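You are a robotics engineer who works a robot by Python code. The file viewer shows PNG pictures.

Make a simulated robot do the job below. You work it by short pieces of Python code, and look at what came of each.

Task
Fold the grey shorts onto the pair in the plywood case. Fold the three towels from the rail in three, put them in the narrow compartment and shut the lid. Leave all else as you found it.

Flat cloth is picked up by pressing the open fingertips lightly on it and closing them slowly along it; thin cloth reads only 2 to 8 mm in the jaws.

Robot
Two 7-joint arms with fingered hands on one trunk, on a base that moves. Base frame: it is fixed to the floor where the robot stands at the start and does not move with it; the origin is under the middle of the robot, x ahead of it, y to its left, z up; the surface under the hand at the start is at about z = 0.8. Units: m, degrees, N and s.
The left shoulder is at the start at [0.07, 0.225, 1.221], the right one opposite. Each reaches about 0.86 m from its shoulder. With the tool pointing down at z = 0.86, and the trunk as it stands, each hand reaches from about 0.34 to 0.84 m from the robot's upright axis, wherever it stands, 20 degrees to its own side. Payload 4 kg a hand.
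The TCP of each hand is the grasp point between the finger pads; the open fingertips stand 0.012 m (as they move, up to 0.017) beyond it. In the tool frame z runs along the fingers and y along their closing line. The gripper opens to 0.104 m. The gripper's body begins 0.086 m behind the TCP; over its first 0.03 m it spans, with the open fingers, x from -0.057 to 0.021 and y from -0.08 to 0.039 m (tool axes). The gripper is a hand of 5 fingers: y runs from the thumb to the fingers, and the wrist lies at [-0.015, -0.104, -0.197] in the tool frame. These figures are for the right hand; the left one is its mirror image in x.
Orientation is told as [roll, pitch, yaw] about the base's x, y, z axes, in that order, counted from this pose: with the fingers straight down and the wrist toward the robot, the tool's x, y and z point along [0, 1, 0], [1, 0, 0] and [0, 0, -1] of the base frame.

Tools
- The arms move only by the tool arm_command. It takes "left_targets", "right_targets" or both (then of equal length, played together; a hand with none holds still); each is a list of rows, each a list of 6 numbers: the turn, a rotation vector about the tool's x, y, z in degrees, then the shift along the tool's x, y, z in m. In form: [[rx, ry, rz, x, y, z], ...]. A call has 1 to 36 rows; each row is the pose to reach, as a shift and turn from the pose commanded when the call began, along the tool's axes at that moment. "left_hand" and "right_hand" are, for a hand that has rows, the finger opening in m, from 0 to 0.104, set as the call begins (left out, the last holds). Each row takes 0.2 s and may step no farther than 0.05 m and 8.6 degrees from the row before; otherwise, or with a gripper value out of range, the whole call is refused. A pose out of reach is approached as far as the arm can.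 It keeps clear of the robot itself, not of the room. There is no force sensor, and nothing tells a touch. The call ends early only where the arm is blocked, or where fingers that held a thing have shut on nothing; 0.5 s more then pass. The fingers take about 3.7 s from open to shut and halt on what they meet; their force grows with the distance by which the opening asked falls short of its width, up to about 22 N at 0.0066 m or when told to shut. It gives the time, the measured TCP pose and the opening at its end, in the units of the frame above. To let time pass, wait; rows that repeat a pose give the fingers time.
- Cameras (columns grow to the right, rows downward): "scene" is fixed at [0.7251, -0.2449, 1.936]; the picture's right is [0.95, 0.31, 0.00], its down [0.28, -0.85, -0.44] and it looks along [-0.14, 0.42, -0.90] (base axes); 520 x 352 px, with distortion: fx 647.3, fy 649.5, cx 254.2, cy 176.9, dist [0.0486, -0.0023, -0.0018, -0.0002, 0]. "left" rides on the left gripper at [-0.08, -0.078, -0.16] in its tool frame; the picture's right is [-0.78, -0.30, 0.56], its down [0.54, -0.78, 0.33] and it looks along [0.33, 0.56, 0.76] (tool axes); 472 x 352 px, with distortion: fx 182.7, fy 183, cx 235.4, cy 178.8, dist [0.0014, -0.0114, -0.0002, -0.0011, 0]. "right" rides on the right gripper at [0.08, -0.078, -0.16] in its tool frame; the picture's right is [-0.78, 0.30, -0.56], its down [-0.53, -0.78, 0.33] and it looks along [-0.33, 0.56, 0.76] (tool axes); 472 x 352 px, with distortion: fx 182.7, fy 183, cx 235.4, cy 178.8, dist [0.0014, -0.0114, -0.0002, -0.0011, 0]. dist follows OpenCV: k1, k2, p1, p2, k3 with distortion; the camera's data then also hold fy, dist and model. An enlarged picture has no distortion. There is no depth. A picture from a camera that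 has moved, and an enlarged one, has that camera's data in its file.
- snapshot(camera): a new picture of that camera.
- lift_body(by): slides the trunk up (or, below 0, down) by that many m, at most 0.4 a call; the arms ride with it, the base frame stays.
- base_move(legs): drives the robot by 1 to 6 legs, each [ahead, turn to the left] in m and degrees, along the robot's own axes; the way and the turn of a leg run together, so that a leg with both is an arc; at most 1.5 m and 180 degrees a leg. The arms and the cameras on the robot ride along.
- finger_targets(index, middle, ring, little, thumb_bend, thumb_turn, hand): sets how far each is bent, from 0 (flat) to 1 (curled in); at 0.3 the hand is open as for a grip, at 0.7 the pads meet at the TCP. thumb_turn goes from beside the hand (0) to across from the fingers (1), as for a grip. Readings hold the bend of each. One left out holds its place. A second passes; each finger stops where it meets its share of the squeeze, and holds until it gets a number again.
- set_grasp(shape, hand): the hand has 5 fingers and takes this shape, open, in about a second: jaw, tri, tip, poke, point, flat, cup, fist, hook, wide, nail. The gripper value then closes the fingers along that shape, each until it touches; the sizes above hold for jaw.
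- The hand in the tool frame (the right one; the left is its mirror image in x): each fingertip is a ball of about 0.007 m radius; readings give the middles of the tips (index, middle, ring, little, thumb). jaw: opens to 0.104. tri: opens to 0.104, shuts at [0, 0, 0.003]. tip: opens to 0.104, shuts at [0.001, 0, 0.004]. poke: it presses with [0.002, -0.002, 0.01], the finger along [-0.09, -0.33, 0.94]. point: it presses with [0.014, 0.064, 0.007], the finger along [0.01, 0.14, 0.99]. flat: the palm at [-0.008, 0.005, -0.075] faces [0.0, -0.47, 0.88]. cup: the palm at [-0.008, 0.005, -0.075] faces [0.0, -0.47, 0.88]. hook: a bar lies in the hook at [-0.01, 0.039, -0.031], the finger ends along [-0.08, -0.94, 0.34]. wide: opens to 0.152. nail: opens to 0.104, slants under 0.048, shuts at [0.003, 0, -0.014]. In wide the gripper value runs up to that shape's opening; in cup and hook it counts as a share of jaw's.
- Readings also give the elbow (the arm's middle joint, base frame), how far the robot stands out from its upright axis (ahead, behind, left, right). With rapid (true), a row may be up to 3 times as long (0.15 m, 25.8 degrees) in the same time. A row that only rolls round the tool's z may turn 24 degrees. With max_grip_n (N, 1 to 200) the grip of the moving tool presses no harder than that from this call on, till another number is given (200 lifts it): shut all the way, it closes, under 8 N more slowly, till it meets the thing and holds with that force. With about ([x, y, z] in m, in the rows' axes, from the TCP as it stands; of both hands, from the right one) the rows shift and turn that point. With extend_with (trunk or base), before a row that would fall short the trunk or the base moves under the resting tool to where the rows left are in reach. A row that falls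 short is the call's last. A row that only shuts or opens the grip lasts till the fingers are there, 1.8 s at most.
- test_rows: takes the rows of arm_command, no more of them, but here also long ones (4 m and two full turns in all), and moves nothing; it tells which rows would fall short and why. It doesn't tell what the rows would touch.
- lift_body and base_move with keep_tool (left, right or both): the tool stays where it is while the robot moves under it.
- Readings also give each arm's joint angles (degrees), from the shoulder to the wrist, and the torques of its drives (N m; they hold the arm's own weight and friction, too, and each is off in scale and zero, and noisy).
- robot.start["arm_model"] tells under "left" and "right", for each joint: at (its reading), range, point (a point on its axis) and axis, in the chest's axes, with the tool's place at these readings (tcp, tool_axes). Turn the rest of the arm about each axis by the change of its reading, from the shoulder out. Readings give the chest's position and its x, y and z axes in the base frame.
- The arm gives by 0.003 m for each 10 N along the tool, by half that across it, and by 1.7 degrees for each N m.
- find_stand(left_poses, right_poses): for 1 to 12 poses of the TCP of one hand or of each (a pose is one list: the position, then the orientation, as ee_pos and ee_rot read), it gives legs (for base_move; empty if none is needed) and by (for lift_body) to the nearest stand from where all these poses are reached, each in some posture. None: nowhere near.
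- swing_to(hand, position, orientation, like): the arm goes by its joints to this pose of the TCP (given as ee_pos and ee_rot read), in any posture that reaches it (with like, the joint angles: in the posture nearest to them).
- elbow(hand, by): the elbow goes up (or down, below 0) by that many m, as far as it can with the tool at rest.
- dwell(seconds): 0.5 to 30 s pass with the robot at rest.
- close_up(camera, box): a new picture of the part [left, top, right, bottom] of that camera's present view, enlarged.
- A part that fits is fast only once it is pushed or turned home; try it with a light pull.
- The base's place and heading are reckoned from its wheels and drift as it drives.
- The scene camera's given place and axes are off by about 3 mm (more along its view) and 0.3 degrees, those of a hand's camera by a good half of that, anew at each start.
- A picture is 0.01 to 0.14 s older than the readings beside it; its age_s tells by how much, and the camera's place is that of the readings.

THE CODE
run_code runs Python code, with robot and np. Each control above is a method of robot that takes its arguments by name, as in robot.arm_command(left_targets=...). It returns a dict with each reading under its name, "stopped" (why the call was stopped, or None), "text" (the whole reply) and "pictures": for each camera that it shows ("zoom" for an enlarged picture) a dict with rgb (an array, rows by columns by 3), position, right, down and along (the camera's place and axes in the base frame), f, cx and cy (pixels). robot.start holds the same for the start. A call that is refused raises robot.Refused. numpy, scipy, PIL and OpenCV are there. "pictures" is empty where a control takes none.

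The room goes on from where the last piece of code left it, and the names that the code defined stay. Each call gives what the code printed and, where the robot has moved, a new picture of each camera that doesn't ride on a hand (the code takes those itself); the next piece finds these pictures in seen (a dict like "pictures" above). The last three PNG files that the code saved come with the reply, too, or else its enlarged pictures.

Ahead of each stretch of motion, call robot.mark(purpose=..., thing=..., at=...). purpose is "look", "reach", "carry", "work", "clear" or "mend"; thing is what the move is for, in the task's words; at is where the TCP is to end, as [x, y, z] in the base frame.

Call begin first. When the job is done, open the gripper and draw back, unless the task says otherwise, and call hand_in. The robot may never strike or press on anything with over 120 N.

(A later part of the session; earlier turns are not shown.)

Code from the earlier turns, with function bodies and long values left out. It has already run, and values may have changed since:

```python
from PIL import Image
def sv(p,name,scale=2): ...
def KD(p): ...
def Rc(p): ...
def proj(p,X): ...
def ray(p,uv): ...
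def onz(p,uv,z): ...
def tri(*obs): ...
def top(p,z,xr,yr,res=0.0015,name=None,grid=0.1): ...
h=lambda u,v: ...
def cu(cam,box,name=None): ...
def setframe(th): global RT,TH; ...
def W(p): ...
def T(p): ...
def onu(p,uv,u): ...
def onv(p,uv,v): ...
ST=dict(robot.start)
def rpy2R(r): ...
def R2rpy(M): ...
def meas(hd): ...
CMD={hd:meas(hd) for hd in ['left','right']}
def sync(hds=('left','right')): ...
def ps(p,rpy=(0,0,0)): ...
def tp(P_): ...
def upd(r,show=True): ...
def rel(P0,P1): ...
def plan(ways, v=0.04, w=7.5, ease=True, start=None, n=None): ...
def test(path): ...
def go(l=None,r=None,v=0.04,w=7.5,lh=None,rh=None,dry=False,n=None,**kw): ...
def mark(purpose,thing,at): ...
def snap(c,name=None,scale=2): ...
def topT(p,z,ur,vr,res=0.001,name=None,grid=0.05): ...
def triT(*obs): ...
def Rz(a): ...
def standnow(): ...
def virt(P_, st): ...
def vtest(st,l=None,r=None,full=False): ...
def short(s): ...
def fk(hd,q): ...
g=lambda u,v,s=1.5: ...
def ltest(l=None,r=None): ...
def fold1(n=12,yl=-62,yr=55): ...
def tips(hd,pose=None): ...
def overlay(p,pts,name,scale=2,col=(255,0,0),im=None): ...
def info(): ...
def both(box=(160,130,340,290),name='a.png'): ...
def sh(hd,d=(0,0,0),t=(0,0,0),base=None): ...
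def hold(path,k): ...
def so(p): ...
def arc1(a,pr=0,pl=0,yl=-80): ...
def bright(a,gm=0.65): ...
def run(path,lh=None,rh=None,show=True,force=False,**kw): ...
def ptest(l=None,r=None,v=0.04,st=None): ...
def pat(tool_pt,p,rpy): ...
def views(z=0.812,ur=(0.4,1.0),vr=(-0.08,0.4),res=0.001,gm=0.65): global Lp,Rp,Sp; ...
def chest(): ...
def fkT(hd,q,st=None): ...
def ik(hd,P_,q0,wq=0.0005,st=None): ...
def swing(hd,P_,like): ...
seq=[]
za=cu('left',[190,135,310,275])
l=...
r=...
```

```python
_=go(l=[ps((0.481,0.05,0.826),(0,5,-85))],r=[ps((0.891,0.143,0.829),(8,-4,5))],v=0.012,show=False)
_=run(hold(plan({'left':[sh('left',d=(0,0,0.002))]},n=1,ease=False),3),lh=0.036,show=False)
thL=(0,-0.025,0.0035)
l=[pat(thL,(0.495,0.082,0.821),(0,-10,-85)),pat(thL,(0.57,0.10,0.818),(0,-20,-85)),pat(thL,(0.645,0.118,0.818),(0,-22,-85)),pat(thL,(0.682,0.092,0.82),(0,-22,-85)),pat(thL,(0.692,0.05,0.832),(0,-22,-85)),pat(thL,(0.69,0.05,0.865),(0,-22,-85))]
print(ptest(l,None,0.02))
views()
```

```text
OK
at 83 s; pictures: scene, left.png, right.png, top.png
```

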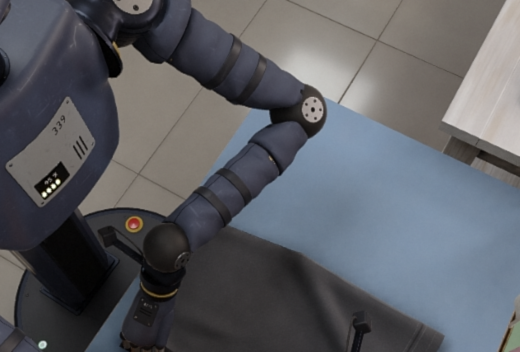

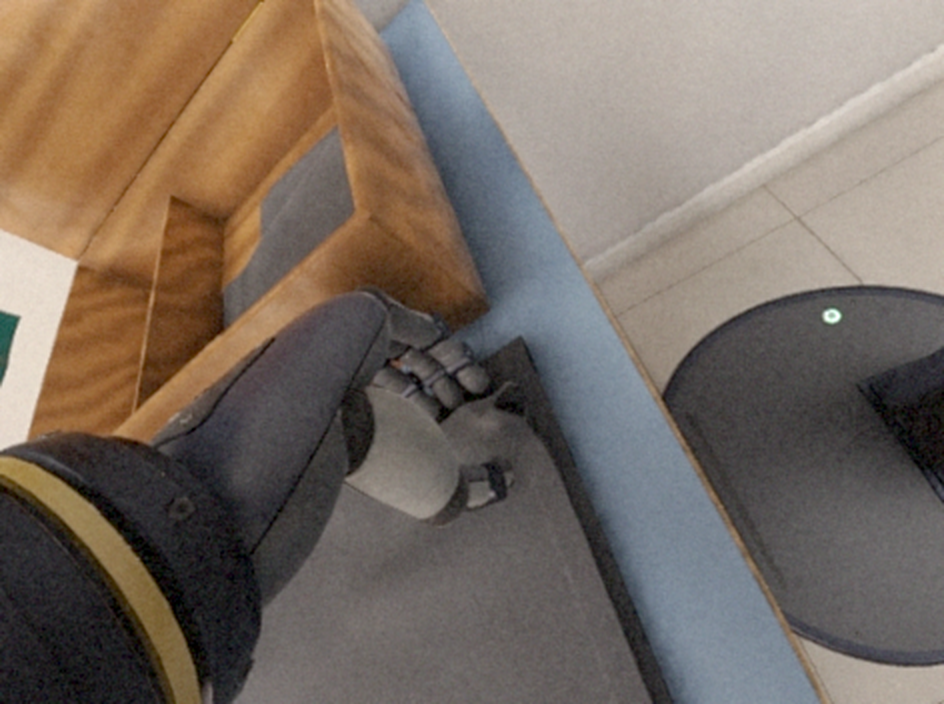

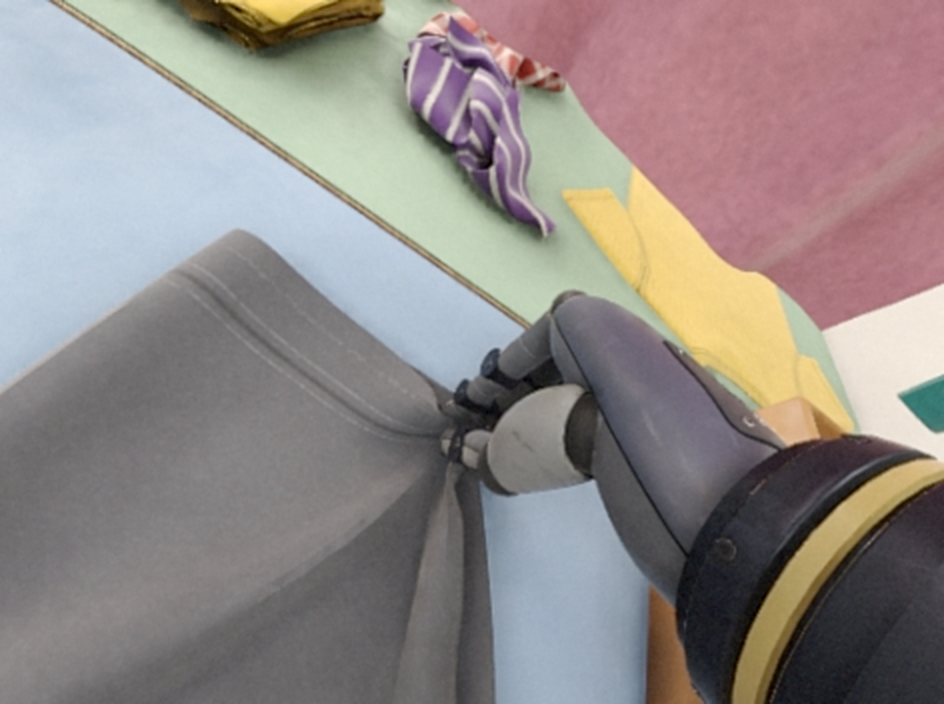

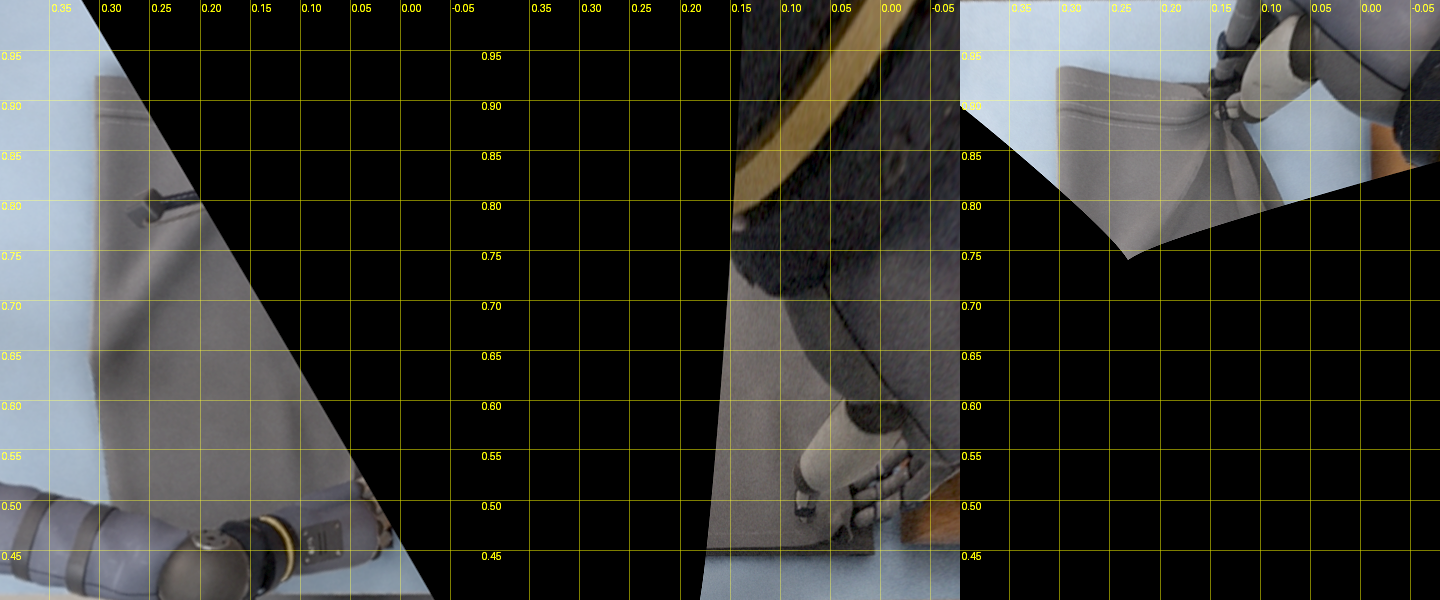

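```python
def carry_poses(yl=-90,yr=-72):
    l=[ps((0.56,0.16,0.9),(0,0,-85)),ps((0.675,0.297,0.87),(0,-5,yl)),ps((0.675,0.297,0.812),(0,-5,yl))]
    r=[ps((0.82,0.12,0.9),(0,0,-25)),ps((0.69,0.047,0.87),(0,5,yr)),ps((0.69,0.047,0.812),(0,5,yr))]
    return l,r
u0,v0,h0,z0=standnow()
for hh in (h0,-20,-35):
  for dz in (0,0.1):
    for yr in (-72,-60):
        l,r=carry_poses(yr=yr); print(round(hh),dz,yr,short(vtest((u0,v0,hh,z0+dz),l,r)))
print('place')
for hh in (-20,-35,-45):
  for dz in (0,0.1,0.2):
    l=[ps((0.68,0.28,1.17),(0,0,-90)),ps((0.71,0.1,1.17),(0,0,-90)),ps((0.73,-0.1,1.17),(0,0,-90)),ps((0.73,-0.1,1.07),(0,0,-90)),ps((0.6,-0.1,0.95),(0,8,-90)),ps((0.51,-0.1,0.85),(0,15,-90))]
    r=[ps((0.69,0.07,1.17),(0,0,-72)),ps((0.72,-0.11,1.17),(0,0,-72)),ps((0.74,-0.31,1.17),(0,0,-72)),ps((0.74,-0.31,1.07),(0,0,-72)),ps((0.61,-0.31,0.95),(0,0,-72)),ps((0.52,-0.31,0.85),(-15,0,-72))]
    print(hh,dz,short(vtest((u0,v0,hh,z0+dz),l,r)))
```

```text
-2 0 -72 OK
-2 0 -60 OK
-2 0.1 -72 OK
-2 0.1 -60 OK
-20 0 -72 OK
-20 0 -60 OK
-20 0.1 -72 r: rows 1, 2  the arm would meet the robot's body 0.019
-20 0.1 -60 r: rows 1  the arm would meet the robot's body 0.019
-35 0 -72 l: rows 1, 2  joint 4 at its end (1 is at the shoulder 0.129 || r: rows 1, 2, 3  the arm would meet the robot's body 0.113
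-35 0 -60 l: rows 1, 2  joint 4 at its end (1 is at the shoulder 0.129 || r: rows 1, 2, 3  the arm would meet the robot's body 0.113
-35 0.1 -72 r: rows 1, 2, 3  the arm would meet the robot's body 0.136
-35 0.1 -60 r: rows 1, 2, 3  the arm would meet the robot's body 0.136
place
-20 0 OK
-20 0.1 OK
-20 0.2 OK
-35 0 l: rows 1, 2  joint 4 at its end (1 is at the shoulder 0.406 || r: rows 1, 2  the arm would meet the robot's body 0.076
-35 0.1 l: rows 1, 2  joint 4 at its end (1 is at the shoulder 0.343 || r: rows 1, 2  the arm would meet the robot's body 0.057
-35 0.2 r: rows 1, 2  the arm would meet the robot's body 0.055
-45 0 l: rows 1, 2, 3  joint 4 at its end (1 is at the shoulder 0.473 || r: rows 1, 2  the arm would meet the robot's body 0.146
-45 0.1 l: rows 1, 2, 3  joint 4 at its end (1 is at the shoulder 0.419 || r: rows 1, 2  the arm would meet the robot's body 0.128
-45 0.2 l: rows 1, 2  joint 4 at its end (1 is at the shoulder 0.365 || r: rows 1, 2  the arm would meet the robot's body 0.124
at 83 s; pictures: scene
```

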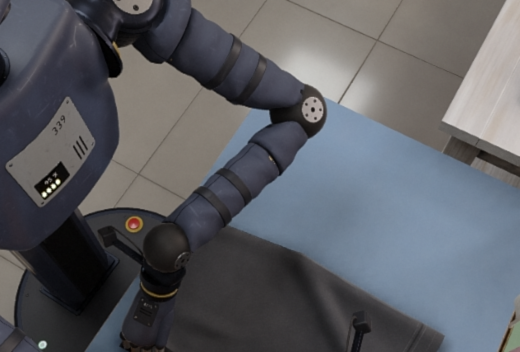

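```python
mark('clear','grey shorts',(0.885,0.14,0.875))
_=run(hold(plan({'right':[sh('right',d=(0,0,0.001))]},n=1,ease=False),3),rh=0.038,show=False)
l=[ps((0.483,0.056,0.868),(0,2,-85)),ps((0.57,0.18,0.89),(0,0,-88)),ps((0.675,0.297,0.86),(0,-5,-90))]
r=[ps((0.887,0.138,0.872),(5,-2,3)),ps((0.79,0.085,0.89),(0,2,-35)),ps((0.69,0.05,0.86),(0,5,-72))]
mark('reach','grey shorts',(0.69,0.05,0.86))
_=go(l=l,r=r,v=0.035,lh=0.04,rh=0.04)
views()
```

```text
t 87.2 stopped None base [0.2357, 0.0913, -13.8] chest z 1.2206
  left [0.6745 0.2963 0.8596] [  0.   -5.1 -90.1] open 0.0398 q [61.6, 55.7, -83.0, 99.2, 108.8, -49.9, -61.9] elb [0.47 0.62 1.13]
  right [0.6906 0.0492 0.8595] [  0.3   4.7 -71.9] open 0.0401 q [64.7, 16.8, -87.0, 95.6, 47.6, -115.2, 145.5] elb [ 0.56 -0.17  1.08]
at 87 s; pictures: scene, left.png, right.png, top.png
```

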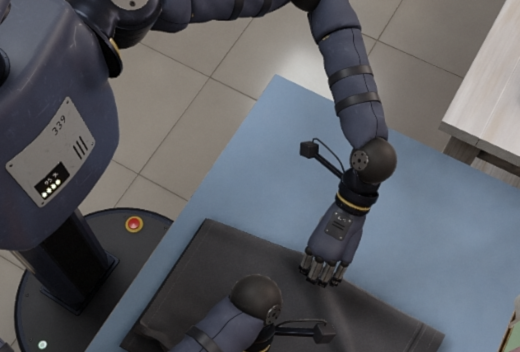

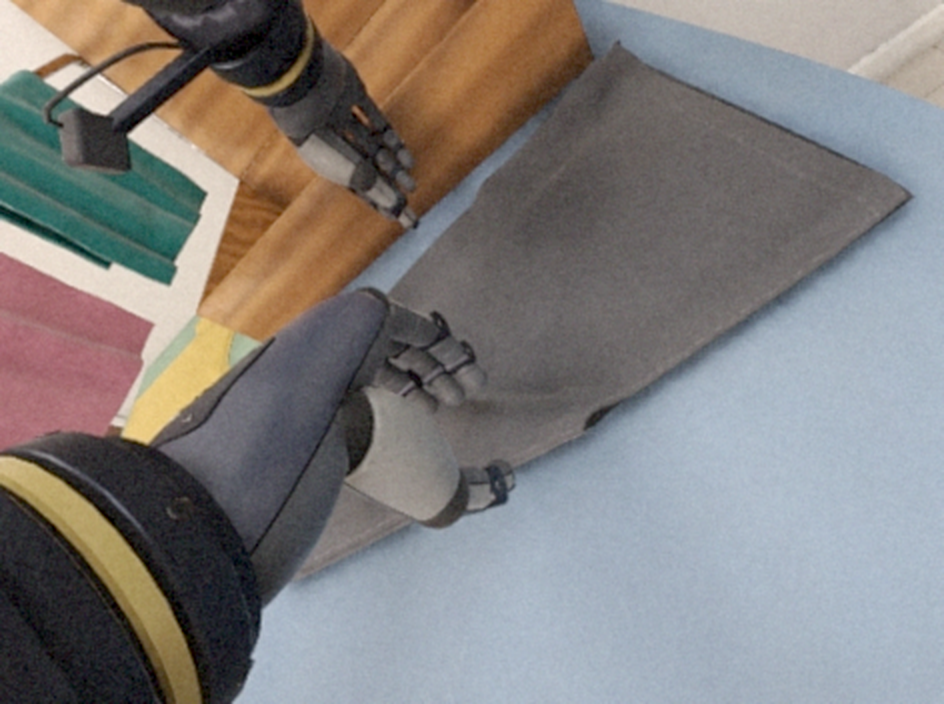

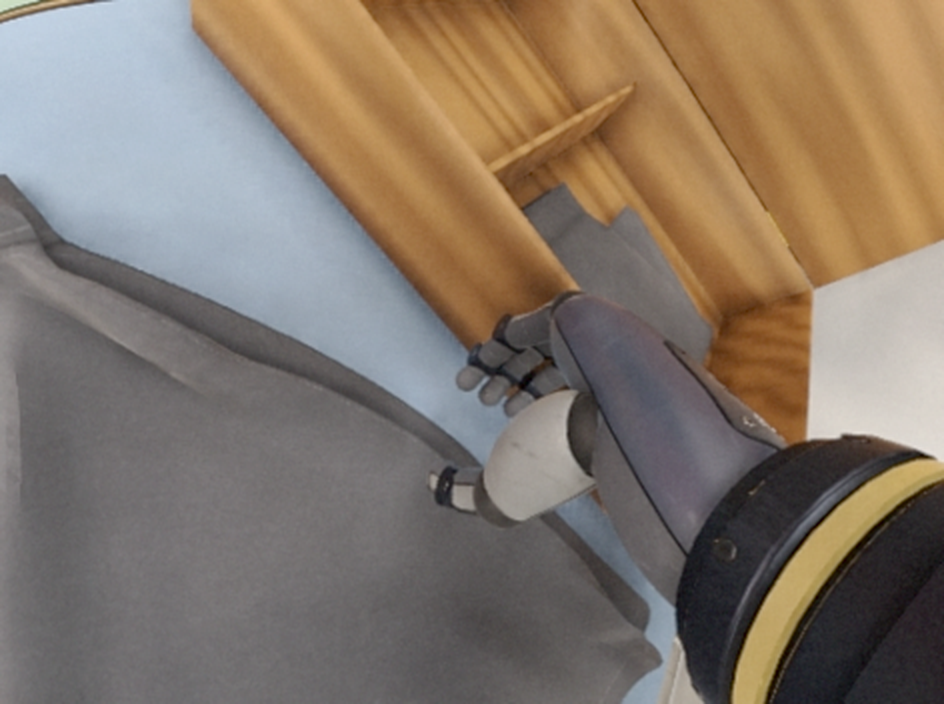

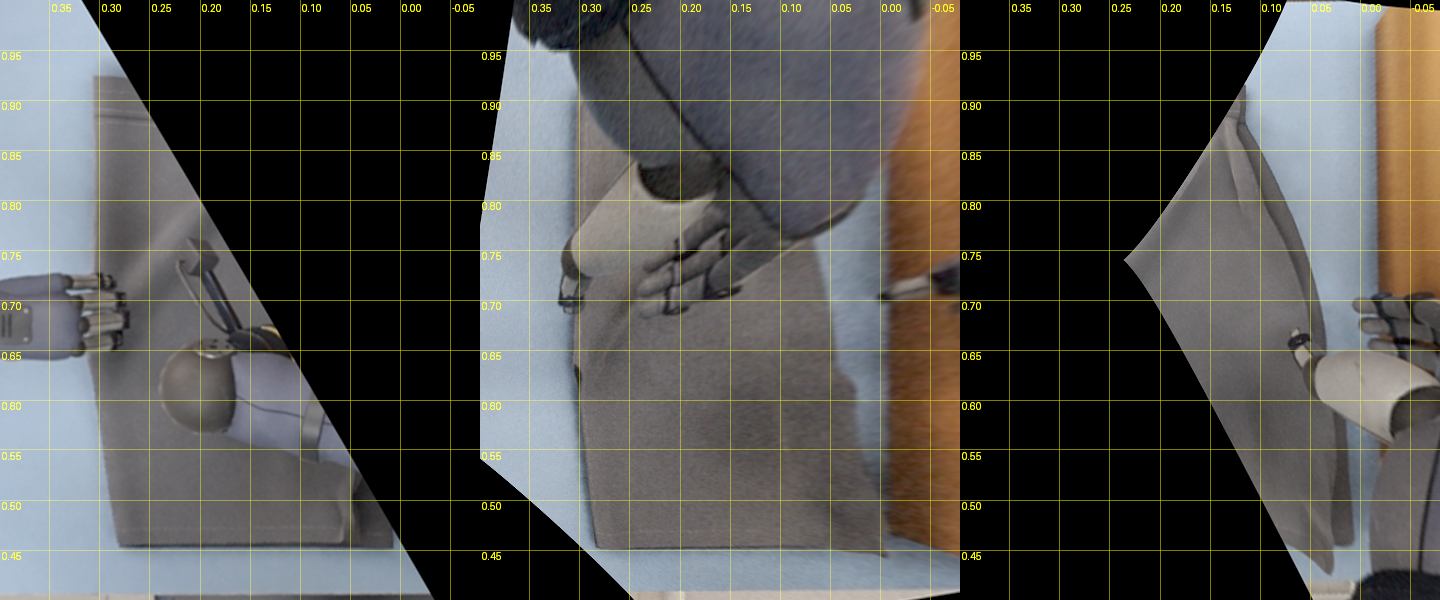

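```python
oL=(0,-5,-90); oR=(0,5,-76)
l=[ps((0.678,0.294,0.83),oL),ps((0.678,0.294,0.812),oL)]
r=[ps((0.685,0.056,0.83),oR),ps((0.685,0.056,0.812),oR)]
mark('reach','grey shorts',(0.685,0.056,0.812))
_=go(l=l,r=r,v=[0.02,0.008],lh=0.042,rh=0.05); info(); _=both()
```

```text
t 88.5 stopped None base [0.2357, 0.0912, -13.8] chest z 1.2216
  left [0.6777 0.2935 0.8145] [  0.2  -4.9 -90.1] open 0.0422 q [57.2, 52.2, -83.6, 93.4, 108.5, -47.1, -66.8] elb [0.47 0.61 1.1 ]
  right [0.6855 0.0553 0.8142] [  0.6   4.5 -75.7] open 0.049 q [62.8, 14.3, -92.0, 89.6, 47.6, -110.0, 150.7] elb [ 0.56 -0.16  1.07]
left tips z [0.813  0.8128 0.8175 0.8288 0.8092] bend [0.54, 0.54, 0.54, 0.54, 0.53, 1.0] tq [10.46, 2.21, 4.59, 2.13, 0.09, 0.23, -0.07] dz [-0.0004 -0.0004  0.0025]
right tips z [0.808  0.8077 0.8106 0.8228 0.814 ] bend [0.51, 0.51, 0.5, 0.5, 0.52, 1.0] tq [12.15, -2.18, 4.19, 2.37, 0.08, -0.06, 0.02] dz [ 0.0003 -0.0008  0.0022]
at 89 s; pictures: scene, a.png
```

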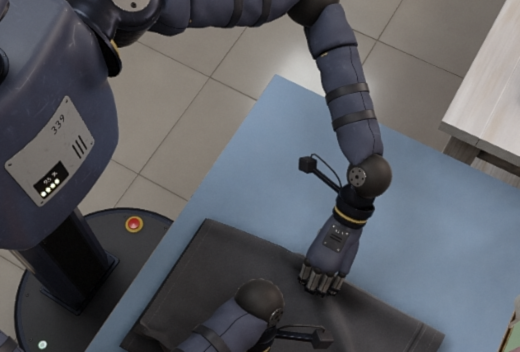

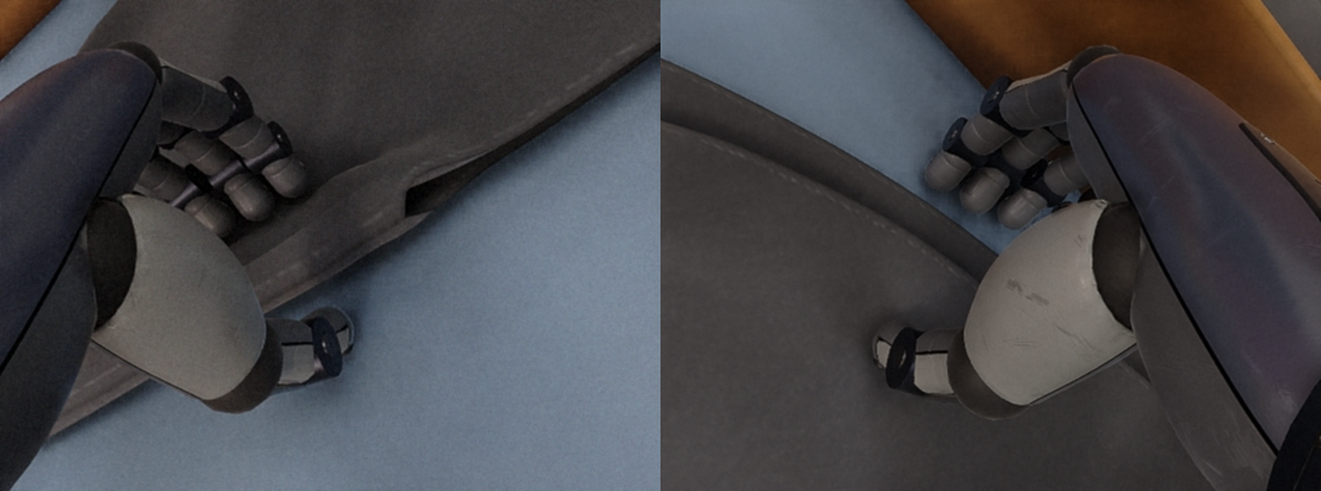

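```python
def closing(hd,inner,op0,n,pit=None,frac=1.0,dz=0.0,opend=0.004):
    # rows that keep the inner digit (+1 fingers, -1 thumb) in place while the hand shuts
    p0,M0=CMD[hd]; piv=p0+M0@np.array([0,inner*(op0/2+0.007),0.0035]); rpy=R2rpy(RT.T@M0); out=[]
    for k in range(1,n+1):
        op=max(opend,op0-0.0056*k); op=op0-(op0-op)*frac
        o=rpy.copy()
        if pit is not None: o[1]+= (pit-rpy[1])*min(1,k/max(1,n-3))
        M=RT@rpy2R(o); out.append((piv+[0,0,dz*min(1,k/3)]-M@np.array([0,inner*(op/2+0.007),0.0035]),M))
    return out
mark('work','grey shorts',(0.683,0.08,0.815))
_=run({'left':closing('left',1,0.042,11,pit=-8,frac=0.8),'right':closing('right',-1,0.05,11,pit=7,frac=0.8)},lh=0.0,rh=0.0); info(); print(ST['left_fingertips'],ST['right_fingertips']); _=both((170,140,310,280))
```

```text
t 91.2 stopped None base [0.2357, 0.0913, -13.8] chest z 1.2213
  left [0.6778 0.2781 0.8147] [  0.1  -8.1 -90. ] open 0.0 q [55.4, 51.2, -82.0, 92.7, 111.0, -46.1, -69.0] elb [0.47 0.6  1.1 ]
  right [0.6809 0.0731 0.8142] [  0.3   6.8 -76.1] open 0.0 q [62.1, 12.8, -90.6, 89.1, 48.4, -109.8, 151.2] elb [ 0.56 -0.15  1.07]
left tips z [0.8116 0.8124 0.8138 0.8275 0.8095] bend [0.7, 0.71, 0.72, 0.72, 0.68, 1.0] tq [9.86, 2.32, 5.41, 1.71, 0.2, 0.37, -0.11] dz [-0.0004 -0.0008  0.0021]
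right tips z [0.8092 0.8097 0.8131 0.8255 0.8119] bend [0.69, 0.7, 0.72, 0.72, 0.69, 1.0] tq [12.41, -2.47, 4.54, 2.43, -0.15, -0.1, 0.06] dz [ 0.0002 -0.0006  0.0011]
[[-0.0036, 0.0035, 0.0036], [0.0125, 0.0026, 0.0027], [0.0277, -0.0001, 0.0009], [0.043, 0.0012, -0.0127], [0.0015, -0.0119, 0.0036]] [[0.005, 0.005, 0.0045], [-0.0114, 0.0042, 0.004], [-0.0268, -0.0004, 0.001], [-0.0419, 0.0026, -0.0119], [0.0006, -0.0125, 0.0038]]
at 91 s; pictures: scene, a.png
```

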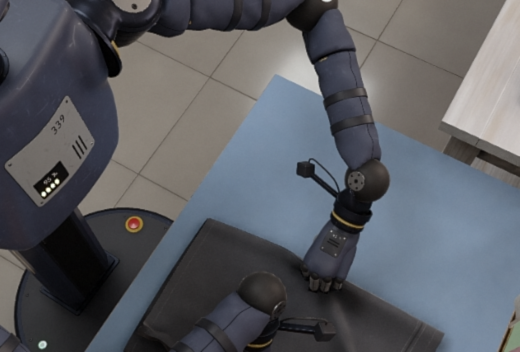

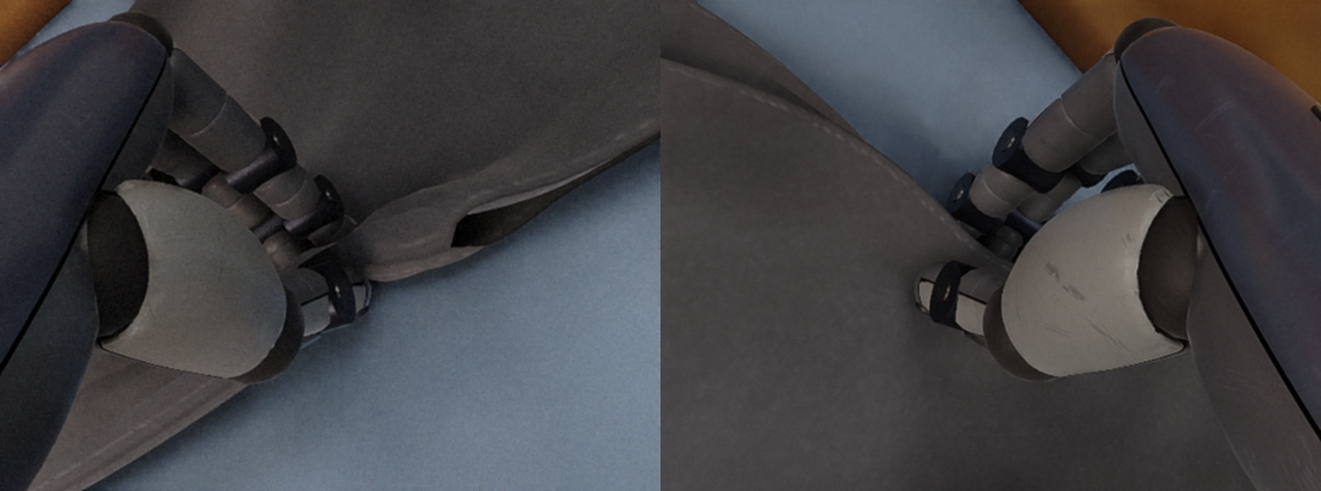

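```python
mark('carry','grey shorts',(0.685,0.073,0.93))
_=go(l=[ps((0.678,0.278,0.845),(0,-6,-90)),ps((0.678,0.278,0.92),(0,0,-90))],r=[ps((0.681,0.073,0.845),(0,5,-75)),ps((0.681,0.073,0.92),(0,0,-72))],v=[0.012,0.025])
views()
```

```text
t 93.3 stopped None base [0.2357, 0.0913, -13.8] chest z 1.221
  left [0.6777 0.2777 0.919 ] [ -0.1  -0.2 -90.2] open 0.0 q [71.7, 54.0, -84.9, 104.5, 104.0, -55.5, -47.9] elb [0.49 0.61 1.16]
  right [0.6814 0.0732 0.9199] [  0.2  -0.3 -71.9] open 0.0 q [85.3, 9.8, -103.1, 97.0, 69.9, -111.6, 158.0] elb [ 0.6  -0.13  1.19]
at 94 s; pictures: scene, left.png, right.png, top.png
```

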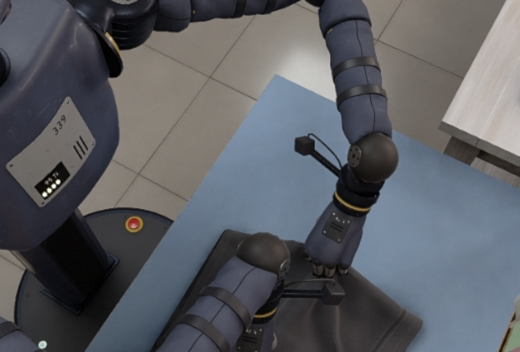

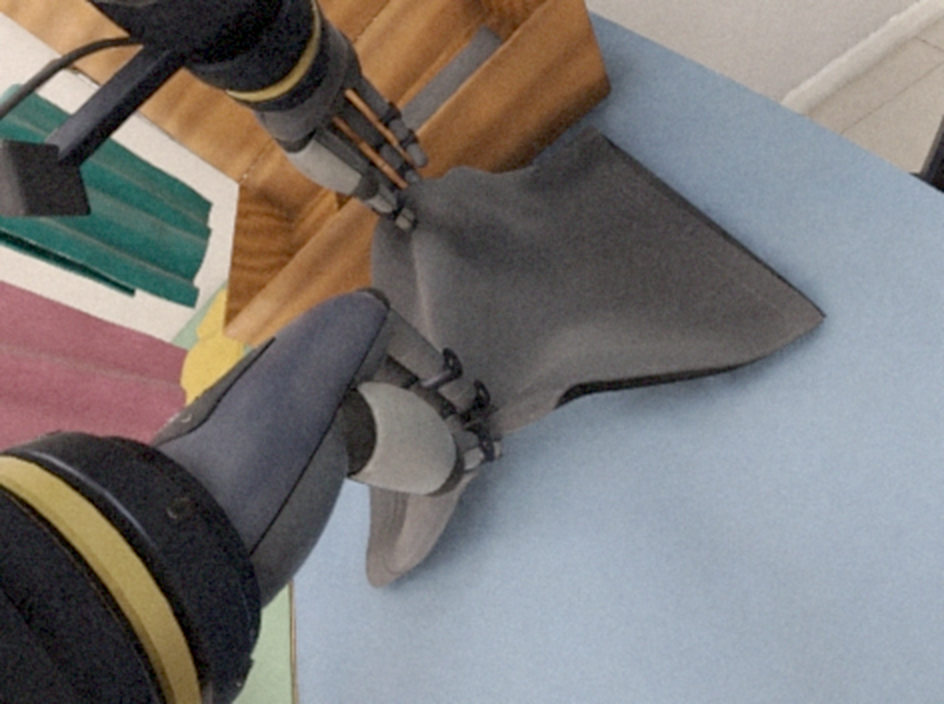

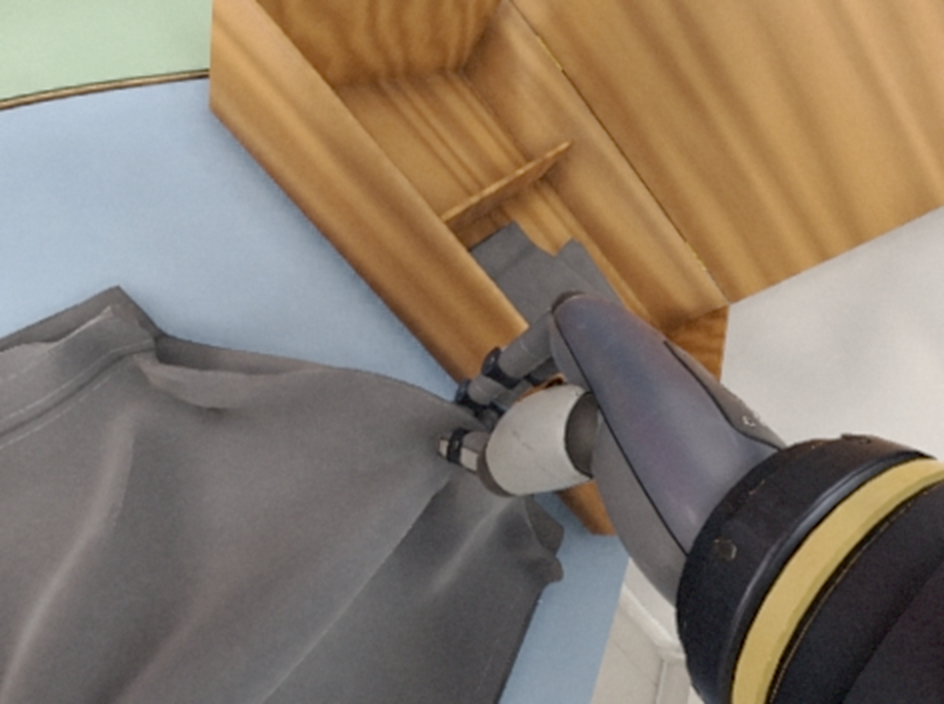

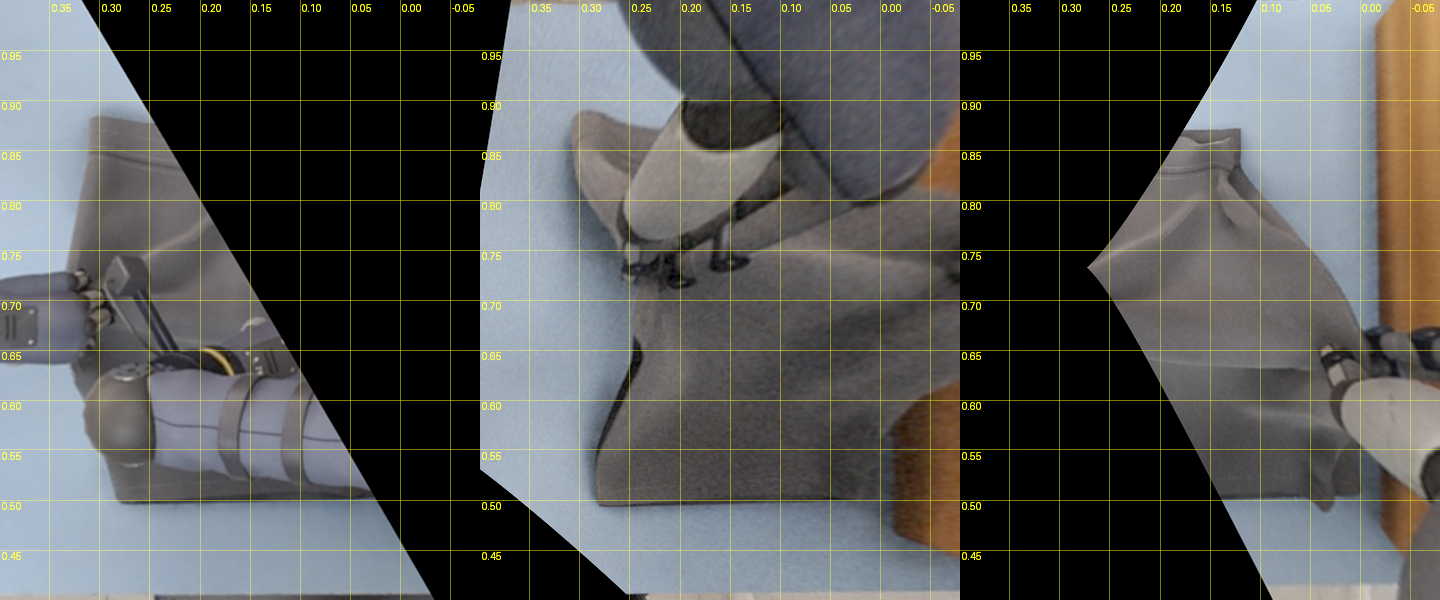

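```python
def predict(hd,poses,st=None,q=None,every=1):
    q=np.array(q if q is not None else ST[hd+'_joint angles'])
    for i,P_ in enumerate(poses):
        q,e=ik(hd,P_,q,st=st); p,M,pts=fkT(hd,q,st)
        if i%every==0 or i==len(poses)-1: print('  ',hd[0],p.round(2),'elb',pts[3].round(2),'wr',pts[5].round(2),q.round(0),'e%.3f'%e)
    return q
def place_poses(dz0):
    l=[ps((0.678,0.278,0.92+dz0),(0,0,-90)),ps((0.69,0.24,1.17),(0,0,-90)),ps((0.71,0.1,1.18),(0,0,-90)),ps((0.73,-0.1,1.17),(0,0,-90)),ps((0.73,-0.1,1.07),(0,0,-90)),ps((0.6,-0.1,0.95),(0,8,-90)),ps((0.51,-0.1,0.85),(0,15,-90))]
    r=[ps((0.681,0.073,0.92+dz0),(0,0,-72)),ps((0.693,0.035,1.17),(0,0,-72)),ps((0.713,-0.105,1.18),(0,0,-72)),ps((0.733,-0.305,1.17),(0,0,-72)),ps((0.733,-0.305,1.07),(0,0,-72)),ps((0.603,-0.305,0.95),(0,0,-72)),ps((0.515,-0.305,0.85),(-15,0,-72))]
    return l,r
for hh in (h0,-12,-20):
  for dz in (0.15,0.2):
    l,r=place_poses(dz); print(hh,dz,short(vtest((u0,v0,hh,z0+dz),l,r)))
l,r=place_poses(0.2)
predict('right',r,st=(u0,v0,h0,z0+0.2)); _=predict('left',l,st=(u0,v0,h0,z0+0.2))
```

```text
-1.6086102465513257 0.15 l: rows 7  the arm would meet the robot's body 0.021
-1.6086102465513257 0.2 l: rows 7  the arm would meet the robot's body 0.066
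-12 0.15 OK
-12 0.2 OK
-20 0.15 OK
-20 0.2 OK
   r [0.68 0.07 1.12] elb [ 0.6  -0.13  1.39] wr [0.63 0.17 1.32] [  85.   10. -103.   97.   70. -112.  158.] e0.000
   r [0.69 0.04 1.17] elb [ 0.59 -0.17  1.42] wr [0.65 0.13 1.37] [  91.   16. -100.  102.   73. -114.  154.] e0.000
   r [ 0.71 -0.1   1.18] elb [ 0.54 -0.29  1.44] wr [ 0.67 -0.01  1.38] [  95.   39. -104.  110.   66. -107.  140.] e0.000
   r [ 0.73 -0.3   1.17] elb [ 0.43 -0.38  1.44] wr [ 0.69 -0.21  1.37] [  97.   63. -109.  102.   56.  -91.  113.] e0.000
   r [ 0.73 -0.3   1.07] elb [ 0.45 -0.37  1.4 ] wr [ 0.69 -0.21  1.27] [  86.   59. -112.   96.   50.  -81.  120.] e0.000
   r [ 0.6  -0.31  0.95] elb [ 0.41 -0.38  1.36] wr [ 0.56 -0.21  1.15] [  70.   65. -120.  107.   31.  -75.  141.] e0.000
   r [ 0.51 -0.31  0.85] elb [ 0.44 -0.35  1.3 ] wr [ 0.52 -0.19  1.04] [  57.   54. -124.   95.   35.  -75.  143.] e0.000
   l [0.68 0.28 1.12] elb [0.49 0.61 1.36] wr [0.69 0.38 1.32] [ 72.  55. -85. 106. 104. -55. -47.] e0.000
   l [0.69 0.24 1.17] elb [0.52 0.59 1.37] wr [0.7  0.34 1.37] [ 78.  49. -84. 105. 104. -59. -40.] e0.000
   l [0.71 0.1  1.18] elb [0.59 0.48 1.38] wr [0.72 0.2  1.38] [ 81.  27. -86.  94.  98. -57. -27.] e0.000
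   l [ 0.73 -0.1   1.17] elb [0.6  0.28 1.38] wr [0.74 0.   1.37] [ 82.  -9. -87.  56.  97. -56. -29.] e0.001
   l [ 0.73 -0.1   1.07] elb [0.59 0.27 1.32] wr [0.74 0.   1.27] [ 72. -12. -90.  48.  95. -49. -37.] e0.000
   l [ 0.6  -0.1   0.95] elb [0.56 0.26 1.27] wr [ 0.62 -0.02  1.16] [  62.  -13. -104.   62.   73.  -43.  -10.] e0.001
   l [ 0.51 -0.1   0.85] elb [0.51 0.22 1.22] wr [ 0.53 -0.05  1.07] [  49.  -21. -114.   52.   62.  -41.   -0.] e0.000
at 94 s; pictures: scene
```

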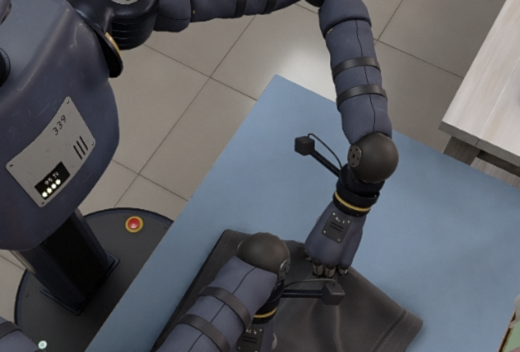

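```python
mark('carry','grey shorts',(0.70,0.03,1.175))
_=upd(robot.lift_body(by=0.2),show=False); sync()
_=go(l=[ps((0.70,0.245,1.175),(0,0,-82))],r=[ps((0.73,0.042,1.175),(0,0,-64))],v=0.025)
views()
```

```text
t 98.2 stopped None base [0.2357, 0.0913, -13.8] chest z 1.4223
  left [0.6995 0.245  1.1761] [  0.   0. -82.] open 0.0 q [78.9, 50.1, -84.3, 105.5, 100.6, -56.3, -31.2] elb [0.51 0.6  1.38]
  right [0.7298 0.0415 1.1758] [  0.    0.3 -64.1] open 0.0 q [100.0, 14.0, -110.6, 96.8, 76.2, -100.8, 144.1] elb [ 0.59 -0.16  1.47]
at 99 s; pictures: scene, left.png, right.png, top.png
```

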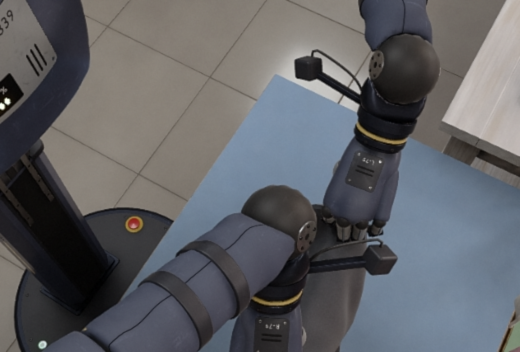

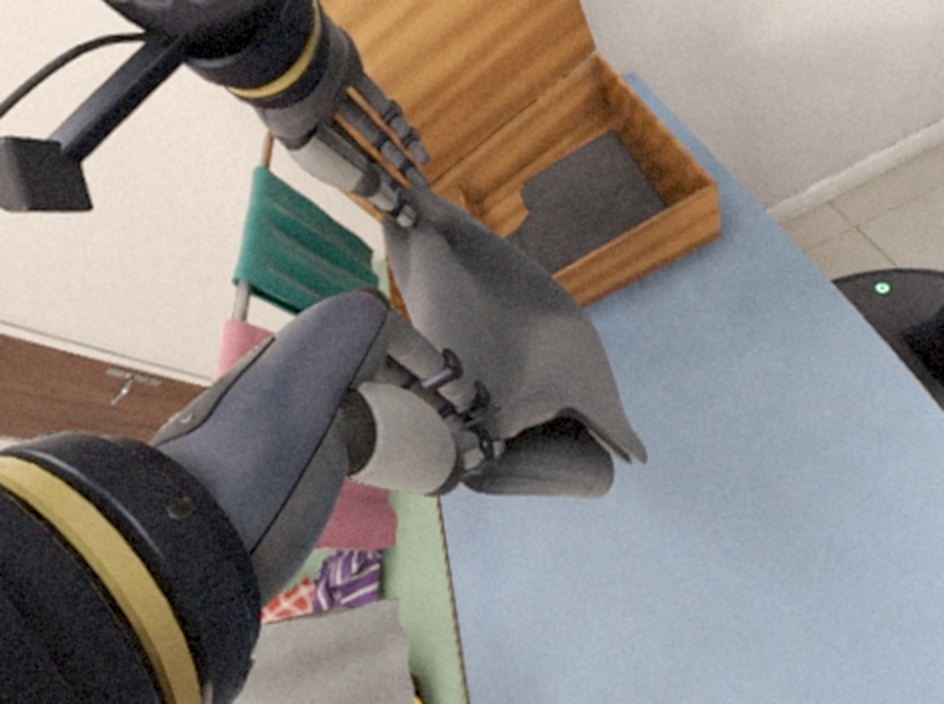

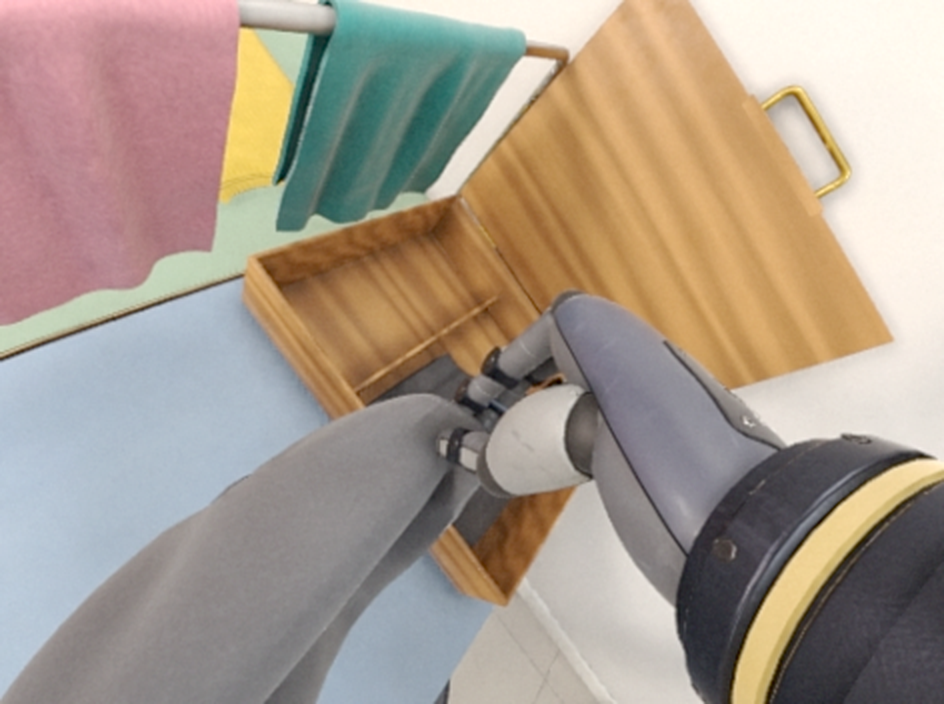

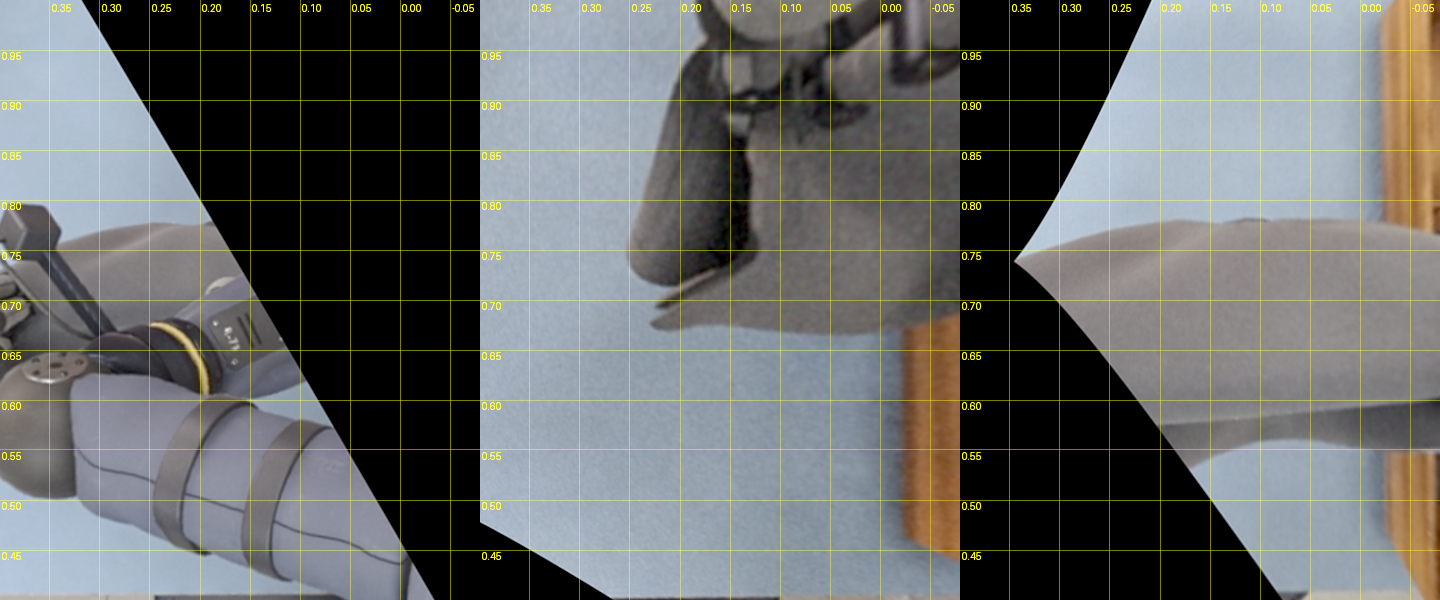

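```python
Rlid=Rp; Llid=Lp; Zlid=cu('right',[330,0,472,130])
mark('carry','grey shorts',(0.725,-0.305,1.175))
_=upd(robot.base_move(legs=[[0,-17]]),show=True); sync()
l=[ps((0.722,-0.098,1.175),(0,0,-90))]; r=[ps((0.725,-0.303,1.175),(0,0,-72))]
predict('right',r)
_=go(l=l,r=r,v=0.028)
views(z=0.907,vr=(-0.5,0.05),res=0.0012)
```

```text
t 101.7 stopped None base [0.2335, 0.091, -30.4] chest z 1.4223
  left [0.7093 0.0991 1.1754] [  0.   -0.1 -98.9] open 0.0 q [78.8, 50.1, -84.3, 105.6, 100.5, -56.2, -31.2] elb [0.63 0.49 1.38]
  right [ 0.6789 -0.1042  1.1761] [ -0.    0.2 -80.9] open 0.0 q [100.0, 14.0, -110.5, 97.0, 76.1, -100.9, 144.2] elb [ 0.49 -0.25  1.47]
   r [ 0.72 -0.3   1.17] elb [ 0.42 -0.34  1.47] wr [ 0.68 -0.21  1.37] [ 102.   34. -118.   88.   66.  -82.  112.] e0.000
t 104.1 stopped None base [0.2335, 0.091, -30.4] chest z 1.423
  left [ 0.7216 -0.1     1.1744] [ -0.3   0.2 -90.2] open 0.0 q [81.9, 17.4, -87.0, 80.7, 89.1, -53.1, -11.1] elb [0.67 0.31 1.38]
  right [ 0.7244 -0.3052  1.1743] [  0.   -0.1 -71.9] open 0.0 q [101.2, 34.3, -116.1, 87.7, 64.2, -82.6, 111.9] elb [ 0.42 -0.35  1.47]
at 105 s; pictures: scene, left.png, right.png, top.png
```

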